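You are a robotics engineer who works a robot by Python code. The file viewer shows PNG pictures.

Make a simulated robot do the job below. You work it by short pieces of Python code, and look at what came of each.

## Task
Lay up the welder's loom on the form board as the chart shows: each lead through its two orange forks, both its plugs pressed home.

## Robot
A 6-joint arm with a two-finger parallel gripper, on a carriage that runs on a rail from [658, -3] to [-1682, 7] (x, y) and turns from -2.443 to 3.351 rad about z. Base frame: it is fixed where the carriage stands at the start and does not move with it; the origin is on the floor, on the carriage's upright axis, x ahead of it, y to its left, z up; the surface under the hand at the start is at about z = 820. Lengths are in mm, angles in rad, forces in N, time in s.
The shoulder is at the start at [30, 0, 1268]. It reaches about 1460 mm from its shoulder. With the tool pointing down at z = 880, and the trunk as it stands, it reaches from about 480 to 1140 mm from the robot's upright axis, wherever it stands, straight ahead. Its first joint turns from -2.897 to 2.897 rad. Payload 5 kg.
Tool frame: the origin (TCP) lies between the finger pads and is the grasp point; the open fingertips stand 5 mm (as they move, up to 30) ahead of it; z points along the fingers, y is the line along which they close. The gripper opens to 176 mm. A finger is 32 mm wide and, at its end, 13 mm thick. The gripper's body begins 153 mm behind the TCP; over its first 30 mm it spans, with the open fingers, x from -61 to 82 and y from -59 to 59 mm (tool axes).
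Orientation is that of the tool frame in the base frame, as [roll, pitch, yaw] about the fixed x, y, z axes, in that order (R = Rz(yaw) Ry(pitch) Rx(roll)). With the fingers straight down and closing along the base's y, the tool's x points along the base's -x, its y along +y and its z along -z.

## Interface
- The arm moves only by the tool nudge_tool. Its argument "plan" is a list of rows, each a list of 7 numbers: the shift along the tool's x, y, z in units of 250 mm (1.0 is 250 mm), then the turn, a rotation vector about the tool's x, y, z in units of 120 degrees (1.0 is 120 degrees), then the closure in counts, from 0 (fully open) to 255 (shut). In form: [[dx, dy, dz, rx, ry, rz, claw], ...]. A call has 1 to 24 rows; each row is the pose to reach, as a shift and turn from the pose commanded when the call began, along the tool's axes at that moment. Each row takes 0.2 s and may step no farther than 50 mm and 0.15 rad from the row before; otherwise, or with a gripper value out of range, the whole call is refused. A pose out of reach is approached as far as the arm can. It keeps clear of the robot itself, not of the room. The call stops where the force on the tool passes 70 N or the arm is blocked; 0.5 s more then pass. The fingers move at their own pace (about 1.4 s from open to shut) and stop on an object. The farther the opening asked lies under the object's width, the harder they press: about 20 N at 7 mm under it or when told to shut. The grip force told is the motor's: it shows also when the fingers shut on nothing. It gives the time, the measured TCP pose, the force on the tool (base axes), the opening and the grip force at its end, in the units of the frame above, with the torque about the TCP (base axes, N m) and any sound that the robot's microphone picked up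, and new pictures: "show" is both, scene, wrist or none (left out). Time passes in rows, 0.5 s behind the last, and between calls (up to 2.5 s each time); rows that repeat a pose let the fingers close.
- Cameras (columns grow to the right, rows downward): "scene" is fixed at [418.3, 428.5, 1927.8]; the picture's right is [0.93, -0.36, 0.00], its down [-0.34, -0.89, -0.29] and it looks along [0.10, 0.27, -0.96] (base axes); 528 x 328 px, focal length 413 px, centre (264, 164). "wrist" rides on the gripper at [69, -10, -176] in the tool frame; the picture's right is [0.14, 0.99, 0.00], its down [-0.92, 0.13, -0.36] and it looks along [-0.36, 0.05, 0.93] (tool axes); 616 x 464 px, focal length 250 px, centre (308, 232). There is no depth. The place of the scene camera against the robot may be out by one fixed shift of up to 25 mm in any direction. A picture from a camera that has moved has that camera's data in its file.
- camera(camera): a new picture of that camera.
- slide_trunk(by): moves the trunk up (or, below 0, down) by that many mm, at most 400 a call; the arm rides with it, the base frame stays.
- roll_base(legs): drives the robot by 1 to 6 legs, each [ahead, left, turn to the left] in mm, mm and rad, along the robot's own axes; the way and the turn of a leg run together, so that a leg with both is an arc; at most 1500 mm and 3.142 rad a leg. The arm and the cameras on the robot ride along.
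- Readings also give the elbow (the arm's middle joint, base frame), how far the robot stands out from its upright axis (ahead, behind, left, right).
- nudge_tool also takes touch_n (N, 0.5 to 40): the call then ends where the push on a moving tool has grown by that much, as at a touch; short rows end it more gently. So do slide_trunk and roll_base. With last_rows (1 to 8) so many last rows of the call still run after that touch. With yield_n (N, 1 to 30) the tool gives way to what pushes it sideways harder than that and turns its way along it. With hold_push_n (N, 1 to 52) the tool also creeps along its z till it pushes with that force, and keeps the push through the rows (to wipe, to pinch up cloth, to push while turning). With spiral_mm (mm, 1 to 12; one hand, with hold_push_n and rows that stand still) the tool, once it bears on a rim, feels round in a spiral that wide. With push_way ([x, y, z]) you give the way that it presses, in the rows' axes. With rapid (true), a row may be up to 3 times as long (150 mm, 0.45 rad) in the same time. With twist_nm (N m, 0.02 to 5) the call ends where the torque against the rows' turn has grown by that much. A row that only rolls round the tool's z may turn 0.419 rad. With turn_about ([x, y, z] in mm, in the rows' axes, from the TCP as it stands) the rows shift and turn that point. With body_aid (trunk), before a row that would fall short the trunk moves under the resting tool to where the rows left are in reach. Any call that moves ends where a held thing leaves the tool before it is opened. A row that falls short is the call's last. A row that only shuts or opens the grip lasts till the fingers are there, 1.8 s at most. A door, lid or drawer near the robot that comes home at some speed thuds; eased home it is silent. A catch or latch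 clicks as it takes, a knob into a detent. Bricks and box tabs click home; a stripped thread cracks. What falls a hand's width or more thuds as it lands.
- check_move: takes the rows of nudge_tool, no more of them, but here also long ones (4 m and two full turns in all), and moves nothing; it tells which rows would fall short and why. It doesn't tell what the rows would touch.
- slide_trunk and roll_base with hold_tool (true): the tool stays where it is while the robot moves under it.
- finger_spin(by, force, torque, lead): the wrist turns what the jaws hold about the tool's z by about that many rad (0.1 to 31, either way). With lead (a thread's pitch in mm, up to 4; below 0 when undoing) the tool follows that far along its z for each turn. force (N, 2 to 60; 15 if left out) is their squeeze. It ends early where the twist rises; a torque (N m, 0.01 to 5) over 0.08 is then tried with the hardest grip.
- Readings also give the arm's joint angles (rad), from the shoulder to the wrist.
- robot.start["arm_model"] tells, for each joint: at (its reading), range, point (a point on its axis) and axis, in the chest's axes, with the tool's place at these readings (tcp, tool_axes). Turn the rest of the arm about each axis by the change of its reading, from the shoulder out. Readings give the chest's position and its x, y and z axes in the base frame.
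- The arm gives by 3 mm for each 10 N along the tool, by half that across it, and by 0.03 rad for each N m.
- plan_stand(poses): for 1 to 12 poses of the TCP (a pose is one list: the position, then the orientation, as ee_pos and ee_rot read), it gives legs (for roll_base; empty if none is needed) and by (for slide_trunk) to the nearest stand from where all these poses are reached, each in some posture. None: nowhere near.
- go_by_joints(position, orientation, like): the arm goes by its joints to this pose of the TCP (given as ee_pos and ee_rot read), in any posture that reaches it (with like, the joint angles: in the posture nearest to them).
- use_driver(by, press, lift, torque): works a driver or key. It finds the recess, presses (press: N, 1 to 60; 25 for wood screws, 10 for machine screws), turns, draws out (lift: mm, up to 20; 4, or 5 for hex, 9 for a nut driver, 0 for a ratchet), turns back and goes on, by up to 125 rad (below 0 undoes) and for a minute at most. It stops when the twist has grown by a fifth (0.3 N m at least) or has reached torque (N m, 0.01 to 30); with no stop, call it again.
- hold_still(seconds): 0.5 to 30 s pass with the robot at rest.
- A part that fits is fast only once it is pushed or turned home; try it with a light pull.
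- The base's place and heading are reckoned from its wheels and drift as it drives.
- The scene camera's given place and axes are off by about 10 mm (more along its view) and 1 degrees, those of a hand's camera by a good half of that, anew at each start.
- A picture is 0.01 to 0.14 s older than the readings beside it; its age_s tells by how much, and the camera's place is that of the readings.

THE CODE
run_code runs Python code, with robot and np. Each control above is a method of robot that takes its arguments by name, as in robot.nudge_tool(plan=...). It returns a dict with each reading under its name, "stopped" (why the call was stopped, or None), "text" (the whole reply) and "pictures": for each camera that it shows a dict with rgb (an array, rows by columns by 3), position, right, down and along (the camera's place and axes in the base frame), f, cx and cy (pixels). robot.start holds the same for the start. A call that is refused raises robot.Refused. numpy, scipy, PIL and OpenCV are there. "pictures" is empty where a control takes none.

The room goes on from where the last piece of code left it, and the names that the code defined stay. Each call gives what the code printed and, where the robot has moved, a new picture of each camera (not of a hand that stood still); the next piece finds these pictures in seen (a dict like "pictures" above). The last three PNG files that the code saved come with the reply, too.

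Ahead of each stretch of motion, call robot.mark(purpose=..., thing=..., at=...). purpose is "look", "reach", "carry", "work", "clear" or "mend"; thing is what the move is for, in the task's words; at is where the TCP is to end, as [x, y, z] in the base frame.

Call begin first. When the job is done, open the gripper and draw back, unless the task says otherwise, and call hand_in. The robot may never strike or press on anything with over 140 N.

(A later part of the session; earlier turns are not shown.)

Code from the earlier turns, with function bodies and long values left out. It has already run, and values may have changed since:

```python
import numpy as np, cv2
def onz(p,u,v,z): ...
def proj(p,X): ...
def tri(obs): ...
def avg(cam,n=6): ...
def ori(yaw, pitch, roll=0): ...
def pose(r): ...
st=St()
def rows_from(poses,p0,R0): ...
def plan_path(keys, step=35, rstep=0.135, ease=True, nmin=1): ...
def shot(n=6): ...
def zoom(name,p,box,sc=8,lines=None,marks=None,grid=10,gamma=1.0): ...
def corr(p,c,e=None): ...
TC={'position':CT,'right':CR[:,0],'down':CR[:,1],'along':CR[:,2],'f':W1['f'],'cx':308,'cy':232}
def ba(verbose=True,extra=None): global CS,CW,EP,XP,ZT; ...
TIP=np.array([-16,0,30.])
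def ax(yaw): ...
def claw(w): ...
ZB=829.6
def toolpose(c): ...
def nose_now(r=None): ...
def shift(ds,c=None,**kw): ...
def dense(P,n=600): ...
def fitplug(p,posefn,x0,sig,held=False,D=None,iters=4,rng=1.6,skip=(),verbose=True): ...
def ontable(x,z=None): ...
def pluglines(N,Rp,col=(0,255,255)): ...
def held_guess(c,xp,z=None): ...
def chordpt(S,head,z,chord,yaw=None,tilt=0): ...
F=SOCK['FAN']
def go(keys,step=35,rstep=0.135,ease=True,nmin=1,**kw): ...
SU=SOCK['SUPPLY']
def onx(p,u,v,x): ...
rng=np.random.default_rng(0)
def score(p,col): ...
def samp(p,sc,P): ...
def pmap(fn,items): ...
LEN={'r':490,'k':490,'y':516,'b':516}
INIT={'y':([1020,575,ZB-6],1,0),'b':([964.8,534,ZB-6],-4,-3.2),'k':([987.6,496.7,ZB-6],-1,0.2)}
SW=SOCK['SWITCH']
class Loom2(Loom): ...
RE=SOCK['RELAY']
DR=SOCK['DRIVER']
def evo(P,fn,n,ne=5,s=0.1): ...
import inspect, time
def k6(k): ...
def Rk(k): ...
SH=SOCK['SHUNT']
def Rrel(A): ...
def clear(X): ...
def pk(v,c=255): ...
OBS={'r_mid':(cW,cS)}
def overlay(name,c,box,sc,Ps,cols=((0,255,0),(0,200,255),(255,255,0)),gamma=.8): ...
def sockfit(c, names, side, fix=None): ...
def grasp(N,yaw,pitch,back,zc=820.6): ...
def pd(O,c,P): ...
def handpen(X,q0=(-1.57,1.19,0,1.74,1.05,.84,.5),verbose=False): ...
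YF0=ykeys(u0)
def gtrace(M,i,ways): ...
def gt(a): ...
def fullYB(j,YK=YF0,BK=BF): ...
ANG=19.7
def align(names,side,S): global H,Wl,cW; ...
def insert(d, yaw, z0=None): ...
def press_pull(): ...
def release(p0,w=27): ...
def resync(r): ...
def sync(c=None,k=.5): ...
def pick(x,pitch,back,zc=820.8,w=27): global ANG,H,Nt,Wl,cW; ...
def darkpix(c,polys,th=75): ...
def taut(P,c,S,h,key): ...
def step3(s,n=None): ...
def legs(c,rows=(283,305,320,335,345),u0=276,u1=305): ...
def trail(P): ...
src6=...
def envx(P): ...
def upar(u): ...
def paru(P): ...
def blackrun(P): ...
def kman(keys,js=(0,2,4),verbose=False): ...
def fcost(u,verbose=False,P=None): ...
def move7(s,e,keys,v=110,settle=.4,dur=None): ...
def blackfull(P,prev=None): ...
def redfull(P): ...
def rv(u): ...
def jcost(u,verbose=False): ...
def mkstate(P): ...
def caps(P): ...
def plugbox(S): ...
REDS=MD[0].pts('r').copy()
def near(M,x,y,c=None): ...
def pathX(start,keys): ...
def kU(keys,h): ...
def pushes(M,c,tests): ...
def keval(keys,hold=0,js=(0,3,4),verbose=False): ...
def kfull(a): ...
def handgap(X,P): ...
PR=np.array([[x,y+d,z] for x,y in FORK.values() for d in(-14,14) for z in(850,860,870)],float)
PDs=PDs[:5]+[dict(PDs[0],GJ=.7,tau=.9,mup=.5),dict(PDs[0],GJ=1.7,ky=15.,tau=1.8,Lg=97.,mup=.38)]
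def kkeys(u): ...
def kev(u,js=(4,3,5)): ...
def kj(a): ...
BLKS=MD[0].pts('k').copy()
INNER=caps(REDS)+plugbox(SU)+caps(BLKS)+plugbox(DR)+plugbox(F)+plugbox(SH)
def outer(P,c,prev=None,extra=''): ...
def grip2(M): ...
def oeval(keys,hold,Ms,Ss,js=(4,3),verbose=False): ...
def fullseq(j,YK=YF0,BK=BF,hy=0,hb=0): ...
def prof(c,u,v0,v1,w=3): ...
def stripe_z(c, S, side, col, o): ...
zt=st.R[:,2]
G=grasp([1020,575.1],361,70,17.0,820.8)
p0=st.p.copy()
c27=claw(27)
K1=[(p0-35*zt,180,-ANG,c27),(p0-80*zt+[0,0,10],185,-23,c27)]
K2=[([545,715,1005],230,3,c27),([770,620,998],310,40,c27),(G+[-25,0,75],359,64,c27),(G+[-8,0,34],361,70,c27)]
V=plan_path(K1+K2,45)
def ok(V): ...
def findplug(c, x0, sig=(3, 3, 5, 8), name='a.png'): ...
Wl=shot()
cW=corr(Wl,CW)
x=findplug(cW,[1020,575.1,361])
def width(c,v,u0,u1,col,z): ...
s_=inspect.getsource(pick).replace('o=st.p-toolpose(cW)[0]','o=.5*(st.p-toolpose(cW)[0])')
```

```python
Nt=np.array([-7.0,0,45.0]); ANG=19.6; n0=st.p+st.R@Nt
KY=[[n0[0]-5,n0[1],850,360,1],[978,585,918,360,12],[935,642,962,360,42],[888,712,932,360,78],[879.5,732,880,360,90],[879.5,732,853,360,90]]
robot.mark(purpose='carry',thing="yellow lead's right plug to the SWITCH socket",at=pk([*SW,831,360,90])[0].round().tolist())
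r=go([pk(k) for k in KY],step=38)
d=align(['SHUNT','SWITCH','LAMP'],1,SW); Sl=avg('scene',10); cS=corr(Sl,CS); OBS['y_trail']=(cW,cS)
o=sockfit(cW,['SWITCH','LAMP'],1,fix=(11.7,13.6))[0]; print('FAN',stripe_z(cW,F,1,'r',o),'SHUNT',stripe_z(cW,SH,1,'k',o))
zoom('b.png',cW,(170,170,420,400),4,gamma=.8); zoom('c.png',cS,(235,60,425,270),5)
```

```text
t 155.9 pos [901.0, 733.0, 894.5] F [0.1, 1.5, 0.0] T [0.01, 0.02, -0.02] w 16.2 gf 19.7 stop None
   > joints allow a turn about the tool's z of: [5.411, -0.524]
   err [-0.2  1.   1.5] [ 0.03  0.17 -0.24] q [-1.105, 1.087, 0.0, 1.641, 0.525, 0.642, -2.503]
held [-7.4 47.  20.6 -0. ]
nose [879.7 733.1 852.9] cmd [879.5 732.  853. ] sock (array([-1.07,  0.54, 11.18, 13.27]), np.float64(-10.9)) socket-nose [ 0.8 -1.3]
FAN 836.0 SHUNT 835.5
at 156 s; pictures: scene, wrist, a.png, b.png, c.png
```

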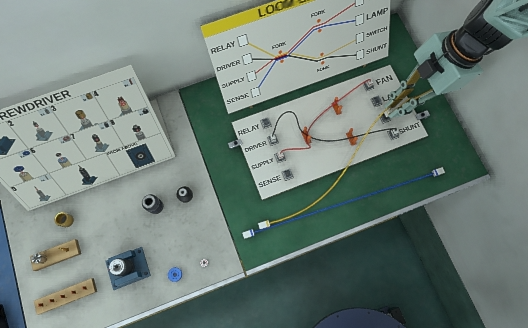

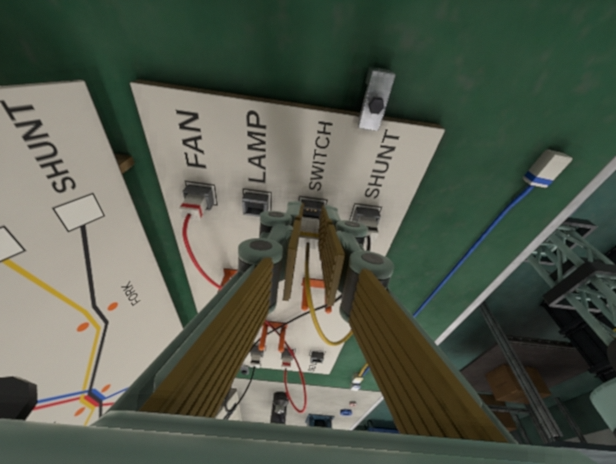

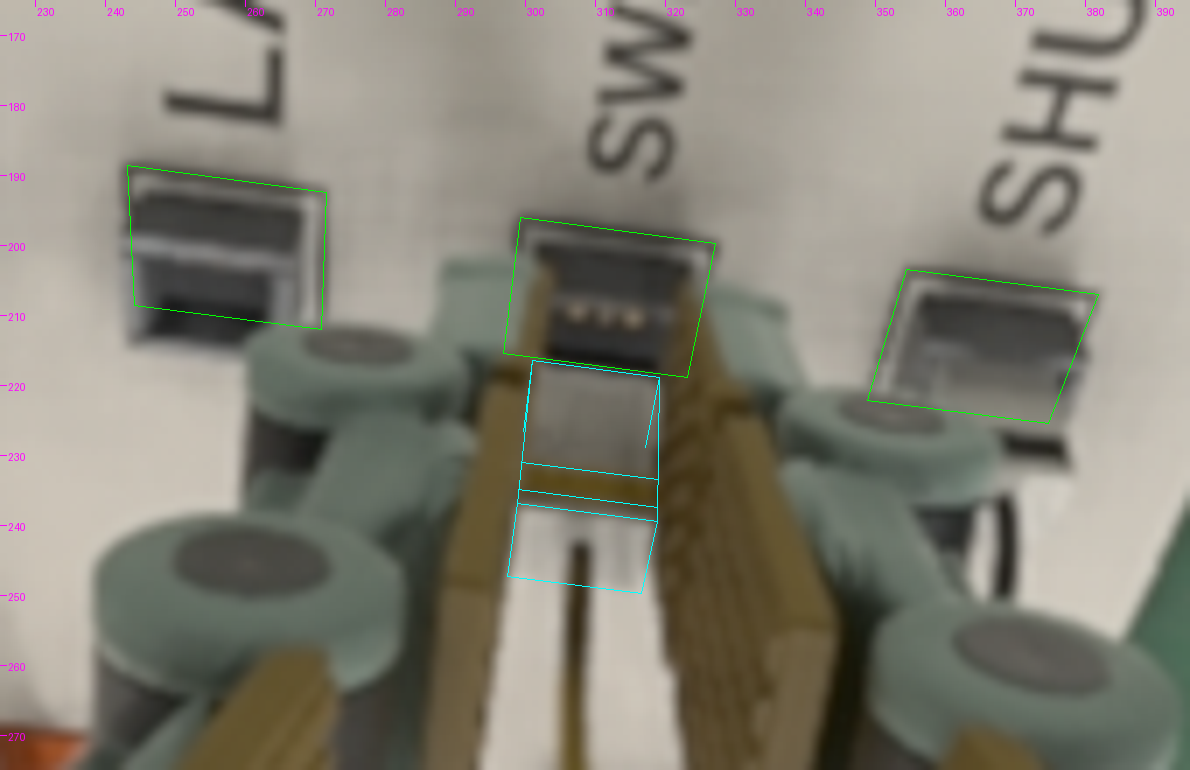

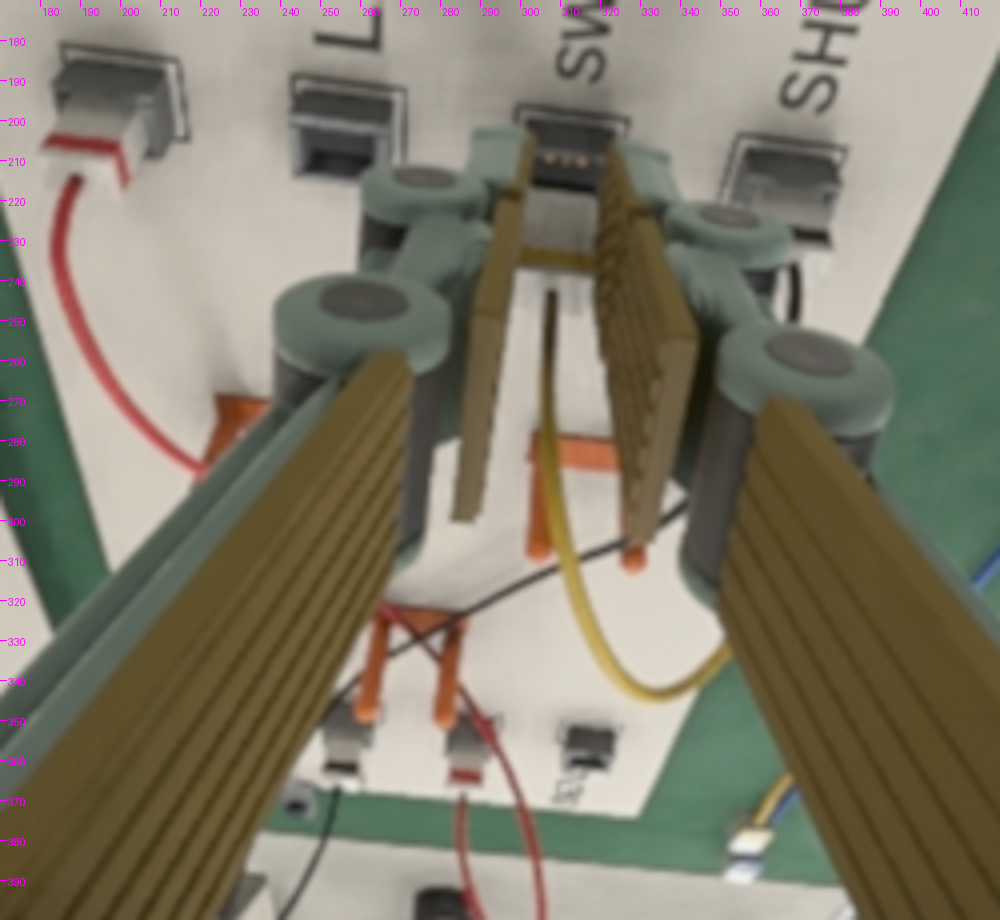

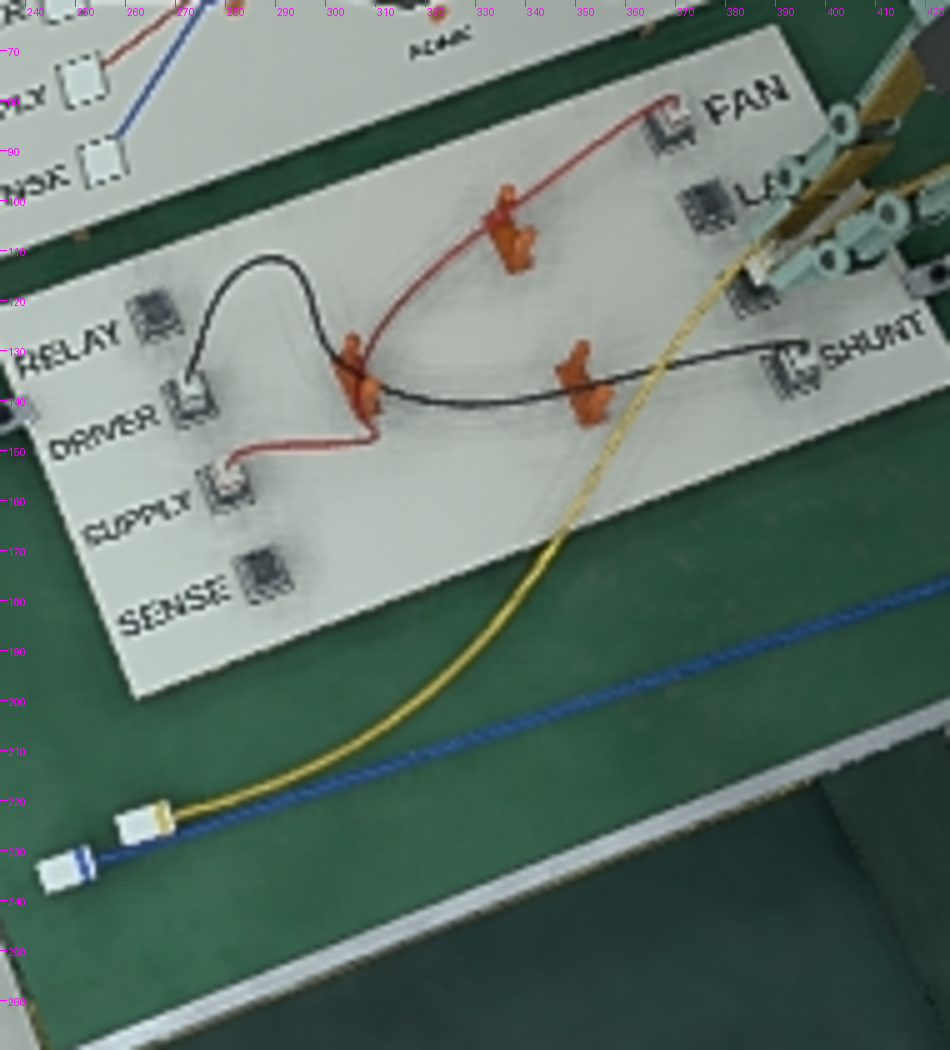

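```python
robot.mark(purpose='work',thing="yellow lead, press its right plug home in SWITCH",at=pk([*SW,831,360,90])[0].round().tolist())
r,x_,y_,dz=insert(np.array([0.0,-1.1]),360)
d=align(['SHUNT','SWITCH','LAMP'],1,SW); zn=(toolpose(cW)[0]+toolpose(cW)[1]@Nt)[2]; zn=(zn+nose_now()[2])/2
if zn<839.3:
    sn,r=press_pull(); Wl=shot(); cW=corr(Wl,CW)
zoom('a.png',cW,(285,195,340,255),10,gamma=.6)
```

```text
t 157.4 pos [899.8, 731.1, 877.3] F [-0.7, -0.2, 7.8] T [0.0, 0.15, 0.02] w 16.2 gf 20.0 stop None
   > joints allow a turn about the tool's z of: [5.411, -0.349]
   err [-1.4  0.2  2.1] [ 0.03  0.22 -0.13] q [-1.103, 1.11, 0.0, 1.634, 0.538, 0.632, -2.52]
   nose [878.  731.2 837.3]
held [-9.  47.3 17.1  0. ]
nose [879.1 731.2 837.2] cmd [879.5 730.9 835.1] sock (array([-1.46, -0.18, 11.32, 13.37]), np.float64(-9.5)) socket-nose [ 1.1 -0.1]
t 159.4 pos [900.6, 731.3, 873.8] F [-1.8, 0.0, 2.8] T [-0.15, 0.19, 0.08] w 16.2 gf 19.3 stop stopped in row 6: the force on the tool changed by as much as was asked; the commanded pose now lies on the row's line, as far along as the tool got
   > joints allow a turn about the tool's z of: [5.411, -0.349]
   > heard: snap
   > stopped in row 6: the force on the tool changed by as much as was asked; the commanded pose now lies on the row's line, as far along as the tool got
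   err [0. 0. 0.] [0.09 0.63 0.08] q [-1.101, 1.117, 0.0, 1.627, 0.541, 0.637, -2.529]
   nose [878.5 731.3 834. ]
t 160.2 pos [900.1, 731.3, 874.2] F [-0.6, -0.3, -2.3] T [-0.14, 0.13, 0.05] w 16.2 gf 19.8 stop None
   > joints allow a turn about the tool's z of: [5.411, -0.349]
   err [-0.5  0.  -2.2] [-0.03 -0.12 -0.05] q [-1.107, 1.114, 0.0, 1.632, 0.529, 0.625, -2.512]
   nose [878.5 731.3 834.1]
at 160 s; pictures: scene, wrist, a.png
```

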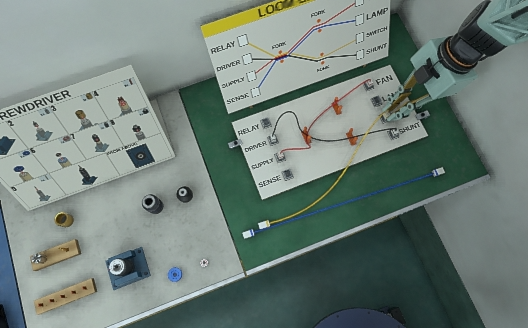

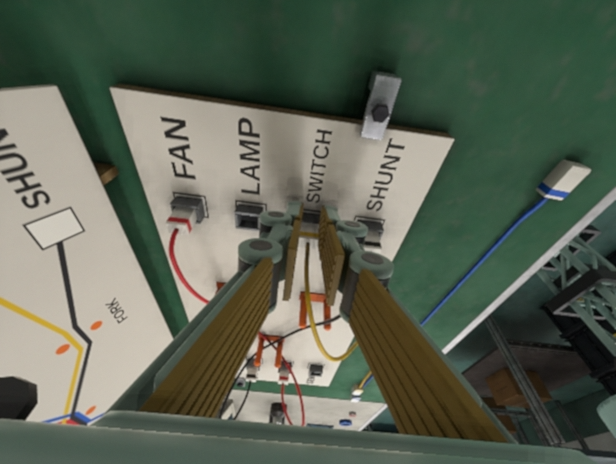

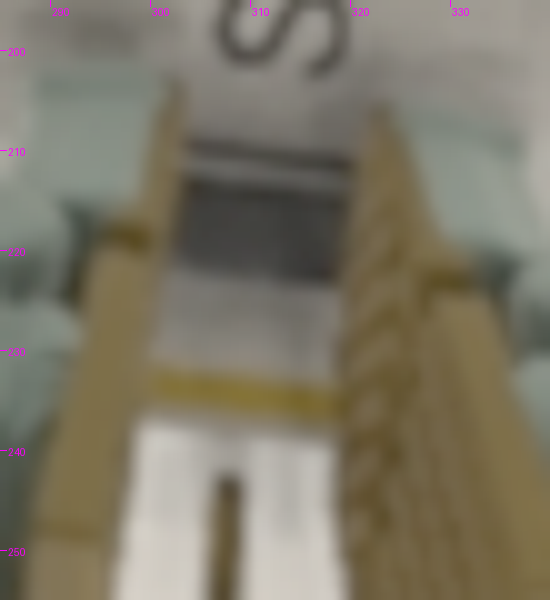

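```python
cY,cYs=OBS['y_trail']; Sl=avg('scene',10); cS=corr(Sl,CS); OBS['y_seat']=(cW,cS); cY2,cY2s=OBS['y_seat']
def colpix(c,polys,col,th,wd=7):
    s_=score(c,col); mk=np.zeros(s_.shape,np.uint8)
    for P in polys: cv2.polylines(mk,[np.array(P,np.int32)],False,1,wd)
    v,u=np.nonzero((s_>th)&(mk>0)); return np.c_[u+.5,v+.5]
Y1=colpix(cY,[[(307,256),(307,280),(312,312),(320,335),(333,344),(349,334)]],'y',45); Y2=colpix(cYs,[[(382,114),(367,133),(355,152),(345,169),(332,190),(318,203),(298,214),(273,222)]],'y',35,5)
Y3=colpix(cY2,[[(308,256),(308,290),(313,330),(322,352),(335,360),(351,348)]],'y',45); Y4=colpix(cY2s,[[(380,117),(366,134),(355,152),(345,169),(332,190),(318,203),(298,214),(273,222)]],'y',35,5); print(len(Y1),len(Y2),len(Y3),len(Y4))
src7=src6.replace('mass="0.01"','mass="{P.get("mp",.01)}"').replace('size="0.002"','size="{P.get("r"+c,.002)}"').replace("lam=.03; EI=lam*9.81*(P['Lg']/1e3)**3;","").replace("L=LEN[c];","L=LEN[c]; lam=P.get('lam'+c,.03); EI=lam*9.81*(P.get('Lg'+c,P['Lg'])/1e3)**3;").replace("P['ky']*h","P.get('ky'+c,P['ky'])*h")
ns={}; exec(src7,globals(),ns); Loom2.__init__=ns['__init__']
def ytrail(P):
    LEN['y']=P['Ly']; M=Loom2(['y'],P); M.lay([1022.2,575.7,823.6],0.5,0.1); M.move(0,[[*k[:3],k[3]-360,k[4]] for k in KY[:-1]+[[881,732,853,360,90]]],dur=3.3,settle=.5); P1=M.pts().copy(); M.move(0,[[*SW,832,0,90]],dur=1.5,settle=2.2); return M,P1,M.pts().copy()
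def ycost(a,verbose=False):
    P=dict(PDs[0],**dict(zip(('Lgy','kyy','Ly','mp','GJ'),a))); M,P1,P2=ytrail(P); o=[-1.3,.3,0]; e=np.array([pd(Y1,cY,P1+o),pd(Y2,cYs,P1),pd(Y3,cY2,P2+o),pd(Y4,cY2s,P2)])
    if verbose: print(np.round(a,3),e.round(1),M.plugB().round(),M.pts()[:,2].max().round())
    return e@[1,2,1,2]
t0=time.time(); Gd=[(Lg,ky,L,mp,1.12) for Lg in(85,95,105,115,125,140) for ky in(10,15,22,32,50) for L in(522,) for mp in(.003,.01)]; cs=pmap(ycost,Gd)
for i in np.argsort(cs)[:10]: ycost(Gd[i],True)
ycost((101.7,21.5,522,.01,1.12),True); print(time.time()-t0)
```

```text
514 362 565 348
[ 95.     32.    522.      0.003   1.12 ] [3.2 1.5 3.3 1.5] [441. 577. 825. 175.  -3.] 922.0
[ 95.     50.    522.      0.003   1.12 ] [3.9 1.5 3.8 1.5] [441. 577. 825. 175.  -3.] 923.0
[ 85.     50.    522.      0.003   1.12 ] [4.6 1.9 8.4 2. ] [443. 576. 825. 176.  -3.] 918.0
[ 95.     22.    522.      0.003   1.12 ] [3.2 1.8 8.9 2.6] [441. 577. 825. 175.  -3.] 917.0
[115.     10.    522.      0.003   1.12 ] [ 3.8  1.3 11.4  2.1] [433. 572. 828. 179.  -4.] 913.0
[105.     15.    522.      0.003   1.12 ] [3.1 1.9 9.7 3.2] [437. 577. 825. 175.  -3.] 915.0
[ 85.    50.   522.     0.01   1.12] [6.  2.8 8.  3. ] [444. 575. 824. 180.  -0.] 923.0
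[ 85.     32.    522.      0.003   1.12 ] [6.8 2.4 9.9 2.5] [443. 576. 825. 177.  -3.] 916.0
[ 85.    32.   522.     0.01   1.12] [7.3 2.5 9.8 2.7] [444. 575. 824. 180.  -0.] 920.0
[ 95.    50.   522.     0.01   1.12] [4.6 4.2 6.2 4.5] [443. 575. 824. 180.  -0.] 926.0
[101.7   21.5  522.     0.01   1.12] [5.  4.3 7.8 5.1] [442. 575. 824. 180.  -0.] 924.0
131.26388001441956
at 160 s; pictures: none, as the robot has not moved
```

```python
base=dict(PDs[0],mp=.003)
PY=[dict(base,Lg=95.,ky=32.),dict(base,Lg=102.,ky=22.),dict(base,Lg=105.,ky=28.,mup=.33),dict(base,Lg=95.,ky=45.,mup=.38),dict(base,Lg=98.,ky=18.,GJ=1.6,tau=1.8),dict(base,Lg=98.,ky=28.,GJ=.7,tau=.9)]
INIT['y']=([1022.2,575.7,823.6],0.5,0.1); MO=[];SO=[]
for P in PY:
    M,a=outer(P,'y',extra=INNER); MO.append(M); SO.append(M.state())
YT=chordpt(SW,173.4,839,514,173.4,20); INN=np.r_[dense(REDS[10:]),dense(BLKS[10:]),[[*SU,z] for z in(850,859,868)],[[*DR,z] for z in(850,859,868)]][::2]
Nt_,ANG_=Nt,ANG; Nt=np.array([-3.,0,46.5]); ANG=26.5
ylo=np.r_[np.array([[380,800,840,125,15,-35],[440,835,850,125,15,-45],[530,835,853,125,20,-45],[600,830,853,120,30,-35]],float).ravel(),0]
yhi=np.r_[np.array([[440,875,870,190,55,20],[530,880,880,200,70,20],[610,878,885,210,90,20],[690,875,890,210,100,30]],float).ravel(),2]
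def ykeys(u): v=ylo+np.clip(u,0,1)*(yhi-ylo); return v[:24].reshape(4,6).round().tolist(),round(float(v[24]),1)
def yU(keys,h): return np.clip((np.r_[np.array([k6(k) for k in keys]).ravel(),h]-ylo)/(yhi-ylo),0,1)
def geo(start,k,S,h):
    X,T=pathX(start,k+[[*S,850,180,90]]); c=2*max(4-clear(X),0)+max(8-handgap(X,INN),0)+max(8-handgap(X,PR),0)
    return (c+handpen(X) if c<25 else c),.8*(T+h)
def yev(u,js=(2,3)):
    k,h=ykeys(u); c,t=geo(YT,k,RE,h)
    return 120+c if c>25 else oeval(k,h,MO,SO,js)+c+t
sd=[yU([YF0[0],YF0[1],YF0[2],YF0[3]],.5),yU([[405,835,848,160,28,-10],[470,865,855,165,32,-30],[560,862,858,160,38,-28],[655,853,862,145,55,0]],.5),yU([[405,835,848,160,28,0],[470,865,855,150,40,0],[560,862,858,140,55,0],[655,853,862,135,68,0]],.5)]
t0=time.time(); U=sd+[np.clip(sd[i%3]+rng.normal(size=25)*.15,0,1) for i in range(57)]
YP=list(zip(U,pmap(yev,U))); print([round(c) for u,c in YP[:3]])
for i in range(3): print(sorted(round(c) for u,c in YP[3+i::3]))
for g in range(5): evo(YP,yev,20,ne=7,s=.08)
for u,c in YP[:5]: print(round(c,1),ykeys(u))
oeval(*ykeys(YP[0][0]),MO,SO,range(6),True); print(time.time()-t0)
```

```text
[30, 32, 103]
[27, 34, 39, 39, 42, 45, 46, 46, 60, 74, 125, 151, 153, 217, 222, 223, 228, 243, 246]
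[34, 41, 41, 46, 51, 64, 99, 120, 147, 148, 153, 156, 157, 211, 217, 217, 219, 220, 238]
[62, 93, 101, 103, 105, 106, 106, 107, 108, 109, 118, 120, 122, 127, 127, 151, 170, 176, 186]
21.8 ([[425.0, 875.0, 856.0, 137.0, 28.0, -4.0], [453.0, 868.0, 850.0, 178.0, 15.0, -34.0], [555.0, 845.0, 853.0, 165.0, 23.0, -5.0], [624.0, 847.0, 868.0, 183.0, 71.0, 13.0]], 0.0)
23.1 ([[413.0, 875.0, 856.0, 143.0, 21.0, -1.0], [445.0, 869.0, 855.0, 159.0, 15.0, -29.0], [561.0, 848.0, 856.0, 164.0, 20.0, -15.0], [627.0, 858.0, 872.0, 169.0, 65.0, 22.0]], 0.2)
24.1 ([[421.0, 862.0, 857.0, 150.0, 23.0, 1.0], [440.0, 871.0, 850.0, 157.0, 15.0, -27.0], [550.0, 847.0, 857.0, 159.0, 20.0, -16.0], [634.0, 857.0, 869.0, 171.0, 67.0, 15.0]], 0.1)
24.1 ([[424.0, 869.0, 852.0, 143.0, 31.0, -2.0], [440.0, 870.0, 852.0, 166.0, 17.0, -26.0], [545.0, 854.0, 859.0, 176.0, 20.0, 1.0], [640.0, 853.0, 868.0, 179.0, 59.0, 17.0]], 0.1)
24.5 ([[428.0, 852.0, 857.0, 150.0, 25.0, 5.0], [442.0, 868.0, 854.0, 160.0, 15.0, -34.0], [553.0, 840.0, 856.0, 162.0, 20.0, -14.0], [635.0, 862.0, 867.0, 169.0, 56.0, 17.0]], 0.0)
    0 851 y:920/849[542, 811, 898] | y:856/847[541, 810, 896] [1. 1.] 0.09 6
    1 851 y:920/849[559, 832, 894] | y:853/847[558, 830, 894] [1. 1.] 0.04 3
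    2 855 y:920/848[542, 813, 901] | y:847/847[540, 790, 908] [0.75 1.  ] 0.2 10
    3 854 y:920/847[539, 784, 905] | y:852/847[544, 766, 914] [0.625 1.   ] 0.05 8
    4 851 y:920/849[565, 833, 894] | y:849/847[564, 829, 893] [1. 1.] 0.07 4
    5 851 y:920/849[544, 811, 894] | y:849/847[552, 831, 893] [1. 1.] 0.11 5
472.90354108810425
at 160 s; pictures: none, as the robot has not moved
```

```python
c1=OBS['r_mid'][0]; c3=OBS['r_done'][0]; c4=OBS['k_push2'][0]; cs_=OBS['y_trail'][1]
n_=np.array([0,-np.sin(np.radians(56)),np.cos(np.radians(56))])
for name,ob in {'corner':[(c1,489,157.5),(c3,481.5,168)],'SENSEbox':[(c1,527,265.5),(c3,458.5,251.5),(c4,327,60)],'SUPPLYbox':[(c3,497.5,288),(cs_,251,75.5)],'foot':[(c1,474,226),(c3,442,210),(cs_,251.5,107)]}.items():
    P=tri(ob); P=np.array(P[0] if isinstance(P,tuple) else P); print(name,P.round(),round((P-[0,900,843])@n_,1))
def yj(a):
    K_,s,j=a; g=np.random.default_rng(s); k=(np.array([k6(x) for x in K_])+(g.normal(size=(len(K_),6))*[4,4,2,5,4,4] if s else 0)).tolist(); M=MO[j]; M.restore(SO[j])
    Z=M.move(1,k,v=120*(g.uniform(.8,1.25) if s else 1),settle=.6); Z=np.r_[Z,M.move(1,[[*RE,850,180,90]],v=120,settle=.5)]; Z=np.r_[Z,M.move(1,[[*RE,831,180,90]],dur=1,settle=1.)]
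    return f'{M.z("f1"):.0f}({Z[:,1].max():.0f})z{M.peak()[2]}'
YV={'mean':[[415,858,853,152,25,-4],[462,864,854,167,17,-26],[553,849,856,166,21,-12],[630,853,869,175,65,14]],
    'flat':[[415,855,853,160,22,0],[470,862,855,168,17,0],[555,850,857,170,21,0],[632,853,869,176,62,8]],
    'three':[[440,860,854,160,18,-15],[553,850,857,168,21,-12],[635,853,869,175,62,10]]}
for n,K_ in YV.items():
    print(n,geo(YT,K_,RE,0))
    for s in range(3): print('   ',*pmap(yj,[(K_,s*10+j if s else 0,j) for j in range(6)]))
```

```text
corner [468. 893. 857.] 13.2
SENSEbox [560. 921. 879.] 2.5
SUPPLYbox [561. 947. 925.] 6.6
foot [540. 904. 829.] -11.1
mean (np.float64(8.000000000003991), np.float64(3.943041904232503))
    849(851)z897 849(854)z894 849(855)z895 847(854)z908 849(851)z892 849(851)z896
    849(852)z895 847(850)z906 849(855)z898 847(854)z903 849(850)z895 849(851)z894
    849(852)z895 849(854)z895 849(855)z896 847(854)z910 849(850)z894 849(850)z900
flat (np.float64(8.000000000019803), np.float64(3.410906836479155))
    849(851)z898 849(852)z892 847(855)z905 847(854)z911 848(851)z892 849(851)z895
    849(851)z897 849(852)z896 846(855)z909 848(854)z902 849(849)z895 849(850)z896
    849(851)z899 850(852)z898 847(855)z905 847(854)z910 849(851)z889 849(850)z898
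three (np.float64(8.000000000002002), np.float64(3.503041848461205))
    849(851)z896 849(852)z894 849(855)z896 847(854)z906 848(852)z892 849(852)z892
    849(852)z892 849(853)z896 850(855)z893 848(854)z906 849(850)z899 849(851)z893
    849(851)z898 849(853)z896 847(855)z910 847(854)z910 848(853)z891 849(850)z891
at 160 s; pictures: none, as the robot has not moved
```

```python
tc=corr(TC,CW)
for n,(u,v) in {'tip L':(288,203),'tip R':(338,208),'disc1 L':(259,216),'disc1 R':(367,230),'disc2 L':(238,250),'disc2 R':(392,267),'link L':(95,418),'link R':(520,442),'pad L':(288,248),'pad R':(343,254)}.items(): print(n,[onx(tc,u,v,x).round().tolist() for x in(14,18)])
ck=OBS['k_done'][0]
Pk=BLKS+[1,1,0]; overlay('a.png',cs_,(260,100,330,150),12,[BLKS,REDS]); overlay('b.png',ck,(280,205,330,300),8,[Pk])
print(BLKS[11:].round().tolist())
```

```text
tip L [[14.0, -21.0, 26.0], [18.0, -20.0, 11.0]]
tip R [[14.0, 22.0, 31.0], [18.0, 19.0, 15.0]]
disc1 L [[14.0, -37.0, -17.0], [18.0, -35.0, -29.0]]
disc1 R [[14.0, 36.0, -17.0], [18.0, 32.0, -30.0]]
disc2 L [[14.0, -37.0, -70.0], [18.0, -35.0, -78.0]]
disc2 R [[14.0, 36.0, -68.0], [18.0, 33.0, -76.0]]
link L [[14.0, -43.0, -144.0], [18.0, -41.0, -146.0]]
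link R [[14.0, 40.0, -141.0], [18.0, 36.0, -144.0]]
pad L [[14.0, -14.0, -61.0], [18.0, -14.0, -70.0]]
pad R [[14.0, 14.0, -60.0], [18.0, 12.0, -69.0]]
[[655.0, 755.0, 841.0], [644.0, 772.0, 850.0], [637.0, 785.0, 868.0], [631.0, 795.0, 889.0], [622.0, 802.0, 909.0], [608.0, 806.0, 927.0], [586.0, 804.0, 934.0], [570.0, 797.0, 919.0], [563.0, 791.0, 897.0], [559.0, 787.0, 875.0]]
at 160 s; pictures: a.png, b.png
```

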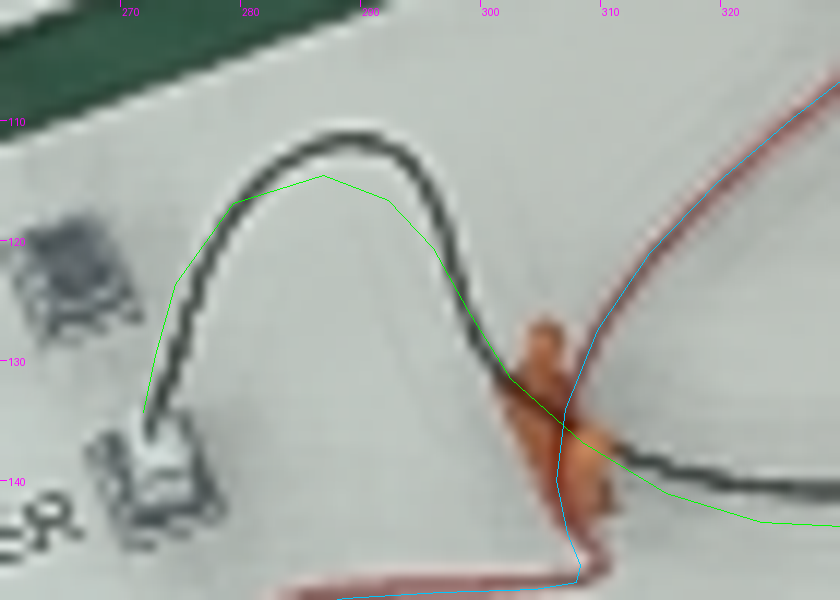

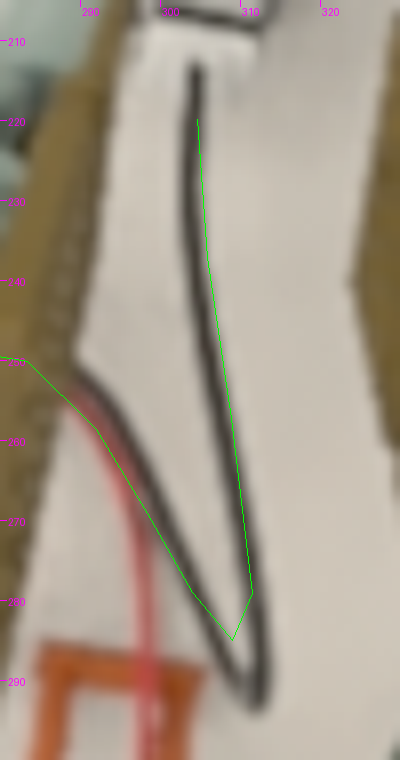

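```python
HB=(([0,11,10],[17,11,20]),([0,19,-46],[19,19,39]),([0,23,-119],[20,23,34]),([10,0,-250],[75,62,97]))
def handgap(X,P):
    g=999
    for x in X[::5]:
        R=Rk(x)@Rrel(ANG); p=x[:3]-R@Nt; Q=(P-p)@R; Q[:,1]=abs(Q[:,1])
        for c,h in HB: g=min(g,np.linalg.norm(np.maximum(abs(Q-c)-h,0),axis=1).min())
    return g
HP=np.array([[a,b,30] for a in(-16,16) for b in(-22,22)]+[[a,b*w,z] for a in(-19,19) for b in(-1,1) for z,w in((-10,38),(-85,40),(-150,46))]+[[a,b,z] for a in(-61,95) for b in(-62,62) for z in(-153,-260)]+[[0,b,-400] for b in(-70,70)]+[[a,0,-400] for a in(-70,70)],float)
def chartgap(P):
    d=(P-[0,900,843])@n_-6; d=np.maximum(d,np.maximum(462-P[:,0],P[:,2]-1100)); return d.min()
def cgap(X): return min(chartgap(x[:3]+(HP-Nt)@(Rk(x)@Rrel(ANG)).T) for x in X[::5])
BLKr=BLKS.copy(); BLKr[12:]+=np.clip((BLKS[12:,2:]-875)/60,0,1)*[5,5,6]; INN=np.r_[dense(REDS[10:]),dense(BLKr[10:]),[[*SU,z] for z in(850,859,868)],[[*DR,z] for z in(850,859,868)]][::2]
INNER=caps(REDS)+plugbox(SU)+caps(BLKr)+plugbox(DR)+plugbox(F)+plugbox(SH); LOOPS=np.r_[dense(REDS[12:]),dense(BLKr[12:])]; LOOPS=LOOPS[LOOPS[:,2]>882][::3]
MO=[];SO=[]
for P in PY:
    M,a=outer(P,'y',extra=INNER); MO.append(M); SO.append(M.state())
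YV={'flat':YV['flat'],
 'f2':[[412,852,852,168,22,0],[470,860,855,184,18,0],[555,853,857,192,22,0],[632,856,868,190,60,6]],
 'f3':[[412,852,852,168,22,0],[470,860,855,184,18,0],[555,855,857,195,22,0],[640,858,868,195,50,6],[600,856,862,186,78,6]],
 'f4':[[412,852,852,168,22,0],[470,860,855,184,18,0],[555,855,857,195,25,0],[625,858,866,192,62,12]]}
for n,K_ in YV.items():
    X,T=pathX(YT,K_+[[*RE,850,180,90]]); print(n,round(T,1),'clear',round(clear(X)),'loops',[round(handgap(X[i:i+50],INN)) for i in range(0,300,50)],'forks',round(handgap(X,PR)),'chart',round(cgap(X)),'joints',round(handpen(X),1))
    print('   ',*pmap(yj,[(K_,0,j) for j in range(6)]))
print(handgap(np.array([[*RE,831,180,90,0]]),INN))
```

```text
flat 4.3 clear 4 loops [25, 10, 0, 0, 9, 5] forks 51 chart 19 joints 0.0
    849(851)z898 849(852)z892 847(855)z905 847(854)z911 848(851)z892 849(851)z895
f2 4.2 clear 4 loops [26, 14, 14, 12, 10, 4] forks 61 chart 15 joints 1.2
    849(851)z893 849(852)z893 849(855)z897 849(854)z896 849(851)z894 849(851)z890
f3 4.3 clear 4 loops [25, 14, 15, 16, 12, 13] forks 65 chart 12 joints 4.3
    849(853)z896 849(853)z896 850(855)z895 847(856)z909 849(851)z894 849(852)z893
f4 4.3 clear 4 loops [25, 14, 15, 16, 18, 9] forks 68 chart 14 joints 2.1
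    849(851)z895 849(851)z895 849(855)z898 848(854)z902 849(851)z894 849(851)z892
15.696373473040264
at 160 s; pictures: none, as the robot has not moved
```

```python
YK=YV['f4']+[[588,854,860,185,80,9]]
Sl=avg('scene',16); cS=corr(Sl,CS); xs=findplug(cS,[437,575,178],name=None); zoom('a.png',cS,(238,208,298,244),16,lines=pluglines(*ontable(xs)))
sb=score(cS,'b')
for u in (256,260,264,268,272,278,285,295):
    v0=int(232-(u-255)*.33)-4; s_=np.maximum(sb[v0:v0+9,u]-sb[v0:v0+9,u].min()-10,0); v=v0+.5+(s_*np.arange(9)).sum()/s_.sum(); print(onz(cS,u+.5,v,ZB-10).round(1)[:2],end=' ')
```

```text
[438.2 574.6 175.4   4.7]
[426.6 565.3] [437.5 564. ] [448.6 563.2] [458.7 559.7] [470.4 560.4] [487.2 559.2] [506.8 557.9] [535.6 557.6]
at 160 s; pictures: a.png
```

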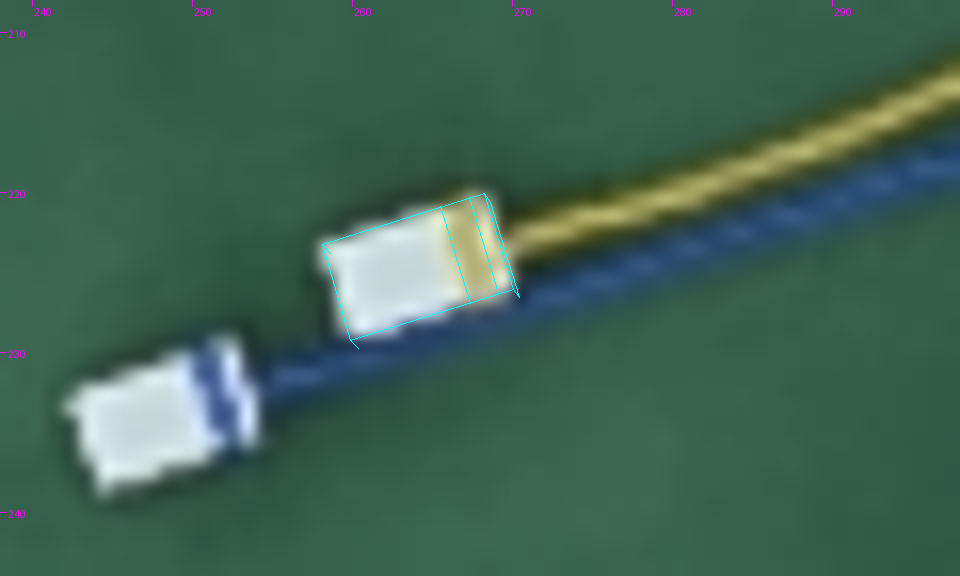

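```python
G=grasp(xs,176,65,19.0,822.5); p0=st.p-[0,0,2.0]; zt=st.R[:,2]; y_=176
KEYS=[(p0-35*zt,360,-19.6,c27),(p0-75*zt+[0,0,8],355,-16,c27),([855,690,1003],315,5,c27),([670,615,995],240,35,c27),(G+25*ax(y_-180)+[0,0,75],y_+4,59,c27),(G+8*ax(y_-180)+[0,0,30],y_,65,c27)]
print(ok(plan_path(KEYS+[(G,y_,65,c27)],45)))
robot.mark(purpose='clear',thing="yellow lead's right plug",at=KEYS[1][0].round().tolist())
r=release(p0)
robot.mark(purpose='reach',thing="yellow lead's left plug",at=G.round().tolist())
r=go(KEYS,step=45)
Wl=shot(); cW=corr(Wl,CW); x=findplug(cW,[xs[0],xs[1],xs[2]]); zoom('b.png',cW,(275,205,335,290),12,gamma=.7)
```

```text
True
t 161.0 pos [900.3, 731.4, 873.7] F [0.5, -0.1, 0.2] T [-0.02, 0.0, 0.0] w 27.4 gf 0.1 stop None
   > joints allow a turn about the tool's z of: [5.411, -0.349]
   err [-0.3  0.1 -0.7] [ 0.03 -0.18 -0.01] q [-1.107, 1.115, 0.0, 1.632, 0.531, 0.621, -2.513]
t 164.5 pos [742.0, 641.6, 998.0] F [-0.7, -0.3, 0.0] T [0.04, -0.03, -0.01] w 27.4 gf 0.0 stop None
   > joints allow a turn about the tool's z of: [2.967, -2.967]
t 167.9 pos [486.3, 573.0, 877.1] F [0.1, -0.5, -0.1] T [0.01, -0.01, 0.02] w 27.4 gf 0.0 stop None
   > joints allow a turn about the tool's z of: [3.142, -2.618]
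   err [ 0.8  1.7 -2.6] [ 0.03 -0.09  0.04] q [-1.312, 1.302, 0.0, 2.07, 1.484, 1.1, -0.257]
[434.8 578.1 175.1  -0.1]
at 168 s; pictures: scene, wrist, a.png, b.png
```

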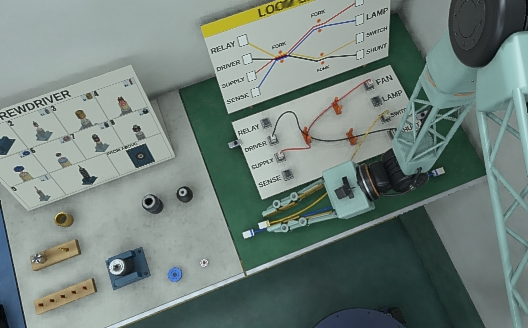

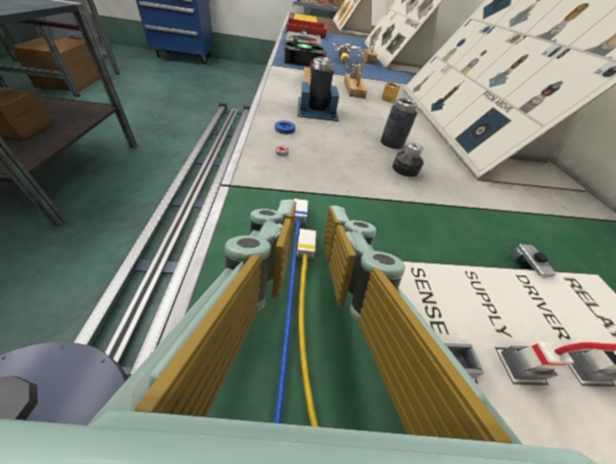

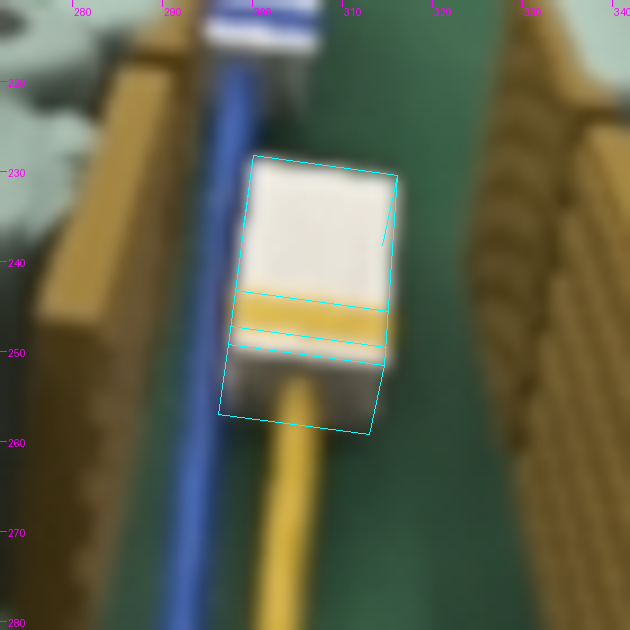

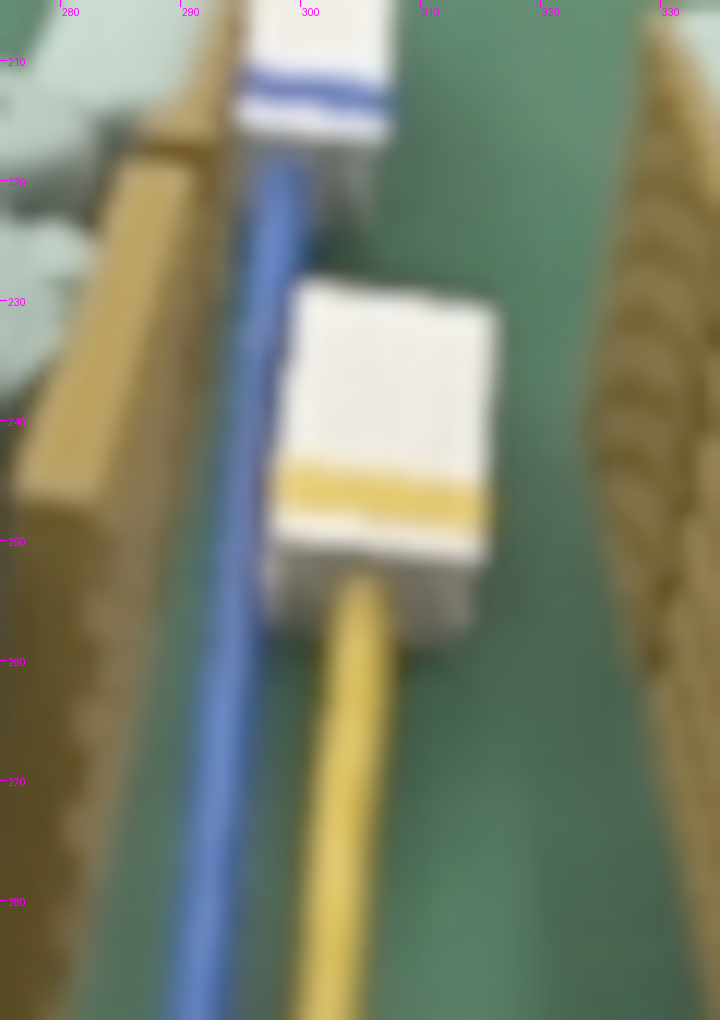

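```python
o=.5*(st.p-toolpose(cW)[0]); print(o); y=x[2]; G=grasp(x[:2]+o[:2],y,66,17.2,825.0)
r=go([(G-ax(y)+[0,0,9],y,66,claw(23.8)),(G+[0,0,3],y,66,claw(23.8))],step=13)
r=shift([[0,0,-1.5],[0,0,-3]],touch_n=2.5); p,R=pose(r); print('corner',(p+R@TIP).round(1))
Wl=shot(); cW=corr(Wl,CW); p,R=toolpose(cW); print('corner cam',(p+R@TIP).round(1)); x=findplug(cW,x,name=None); print(np.round(held_guess(cW,x),1),(R.T@(ontable(x)[0]-p)).round(1)); zoom('b.png',cW,(280,195,345,270),11,gamma=.7)
```

```text
[ 0.06242905 -1.09196408  1.28614201]
t 169.0 pos [472.4, 574.4, 852.2] F [0.1, 0.1, -0.5] T [-0.02, 0.06, 0.01] w 23.7 gf 0.1 stop None
   > joints allow a turn about the tool's z of: [3.142, -2.618]
   err [-0.5  0.7 -2.6] [ 0.3   0.04 -0.16] q [-1.328, 1.354, 0.0, 2.044, 1.527, 1.127, -0.288]
t 170.2 pos [471.8, 574.9, 848.8] F [0.0, 0.5, 3.1] T [-0.01, 0.04, -0.01] w 23.7 gf 0.0 stop stopped in row 2: the force on the tool changed by as much as was asked; the commanded pose now lies on the row's line, as far along as the tool got
   > joints allow a turn about the tool's z of: [3.316, -2.618]
   > stopped in row 2: the force on the tool changed by as much as was asked; the commanded pose now lies on the row's line, as far along as the tool got
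   err [0. 0. 0.] [ 0.3   0.04 -0.16] q [-1.328, 1.36, 0.0, 2.042, 1.527, 1.127, -0.288]
   nose [430.7 578.7 827.2]
corner [451.  576.9 822. ]
corner cam [450.3 578.  823.4]
[433.  577.9 175.7  -0.2]
[-8.7 45.6 24.2  0. ] [-8.7 -1.7 45.6]
at 170 s; pictures: scene, wrist, b.png
```

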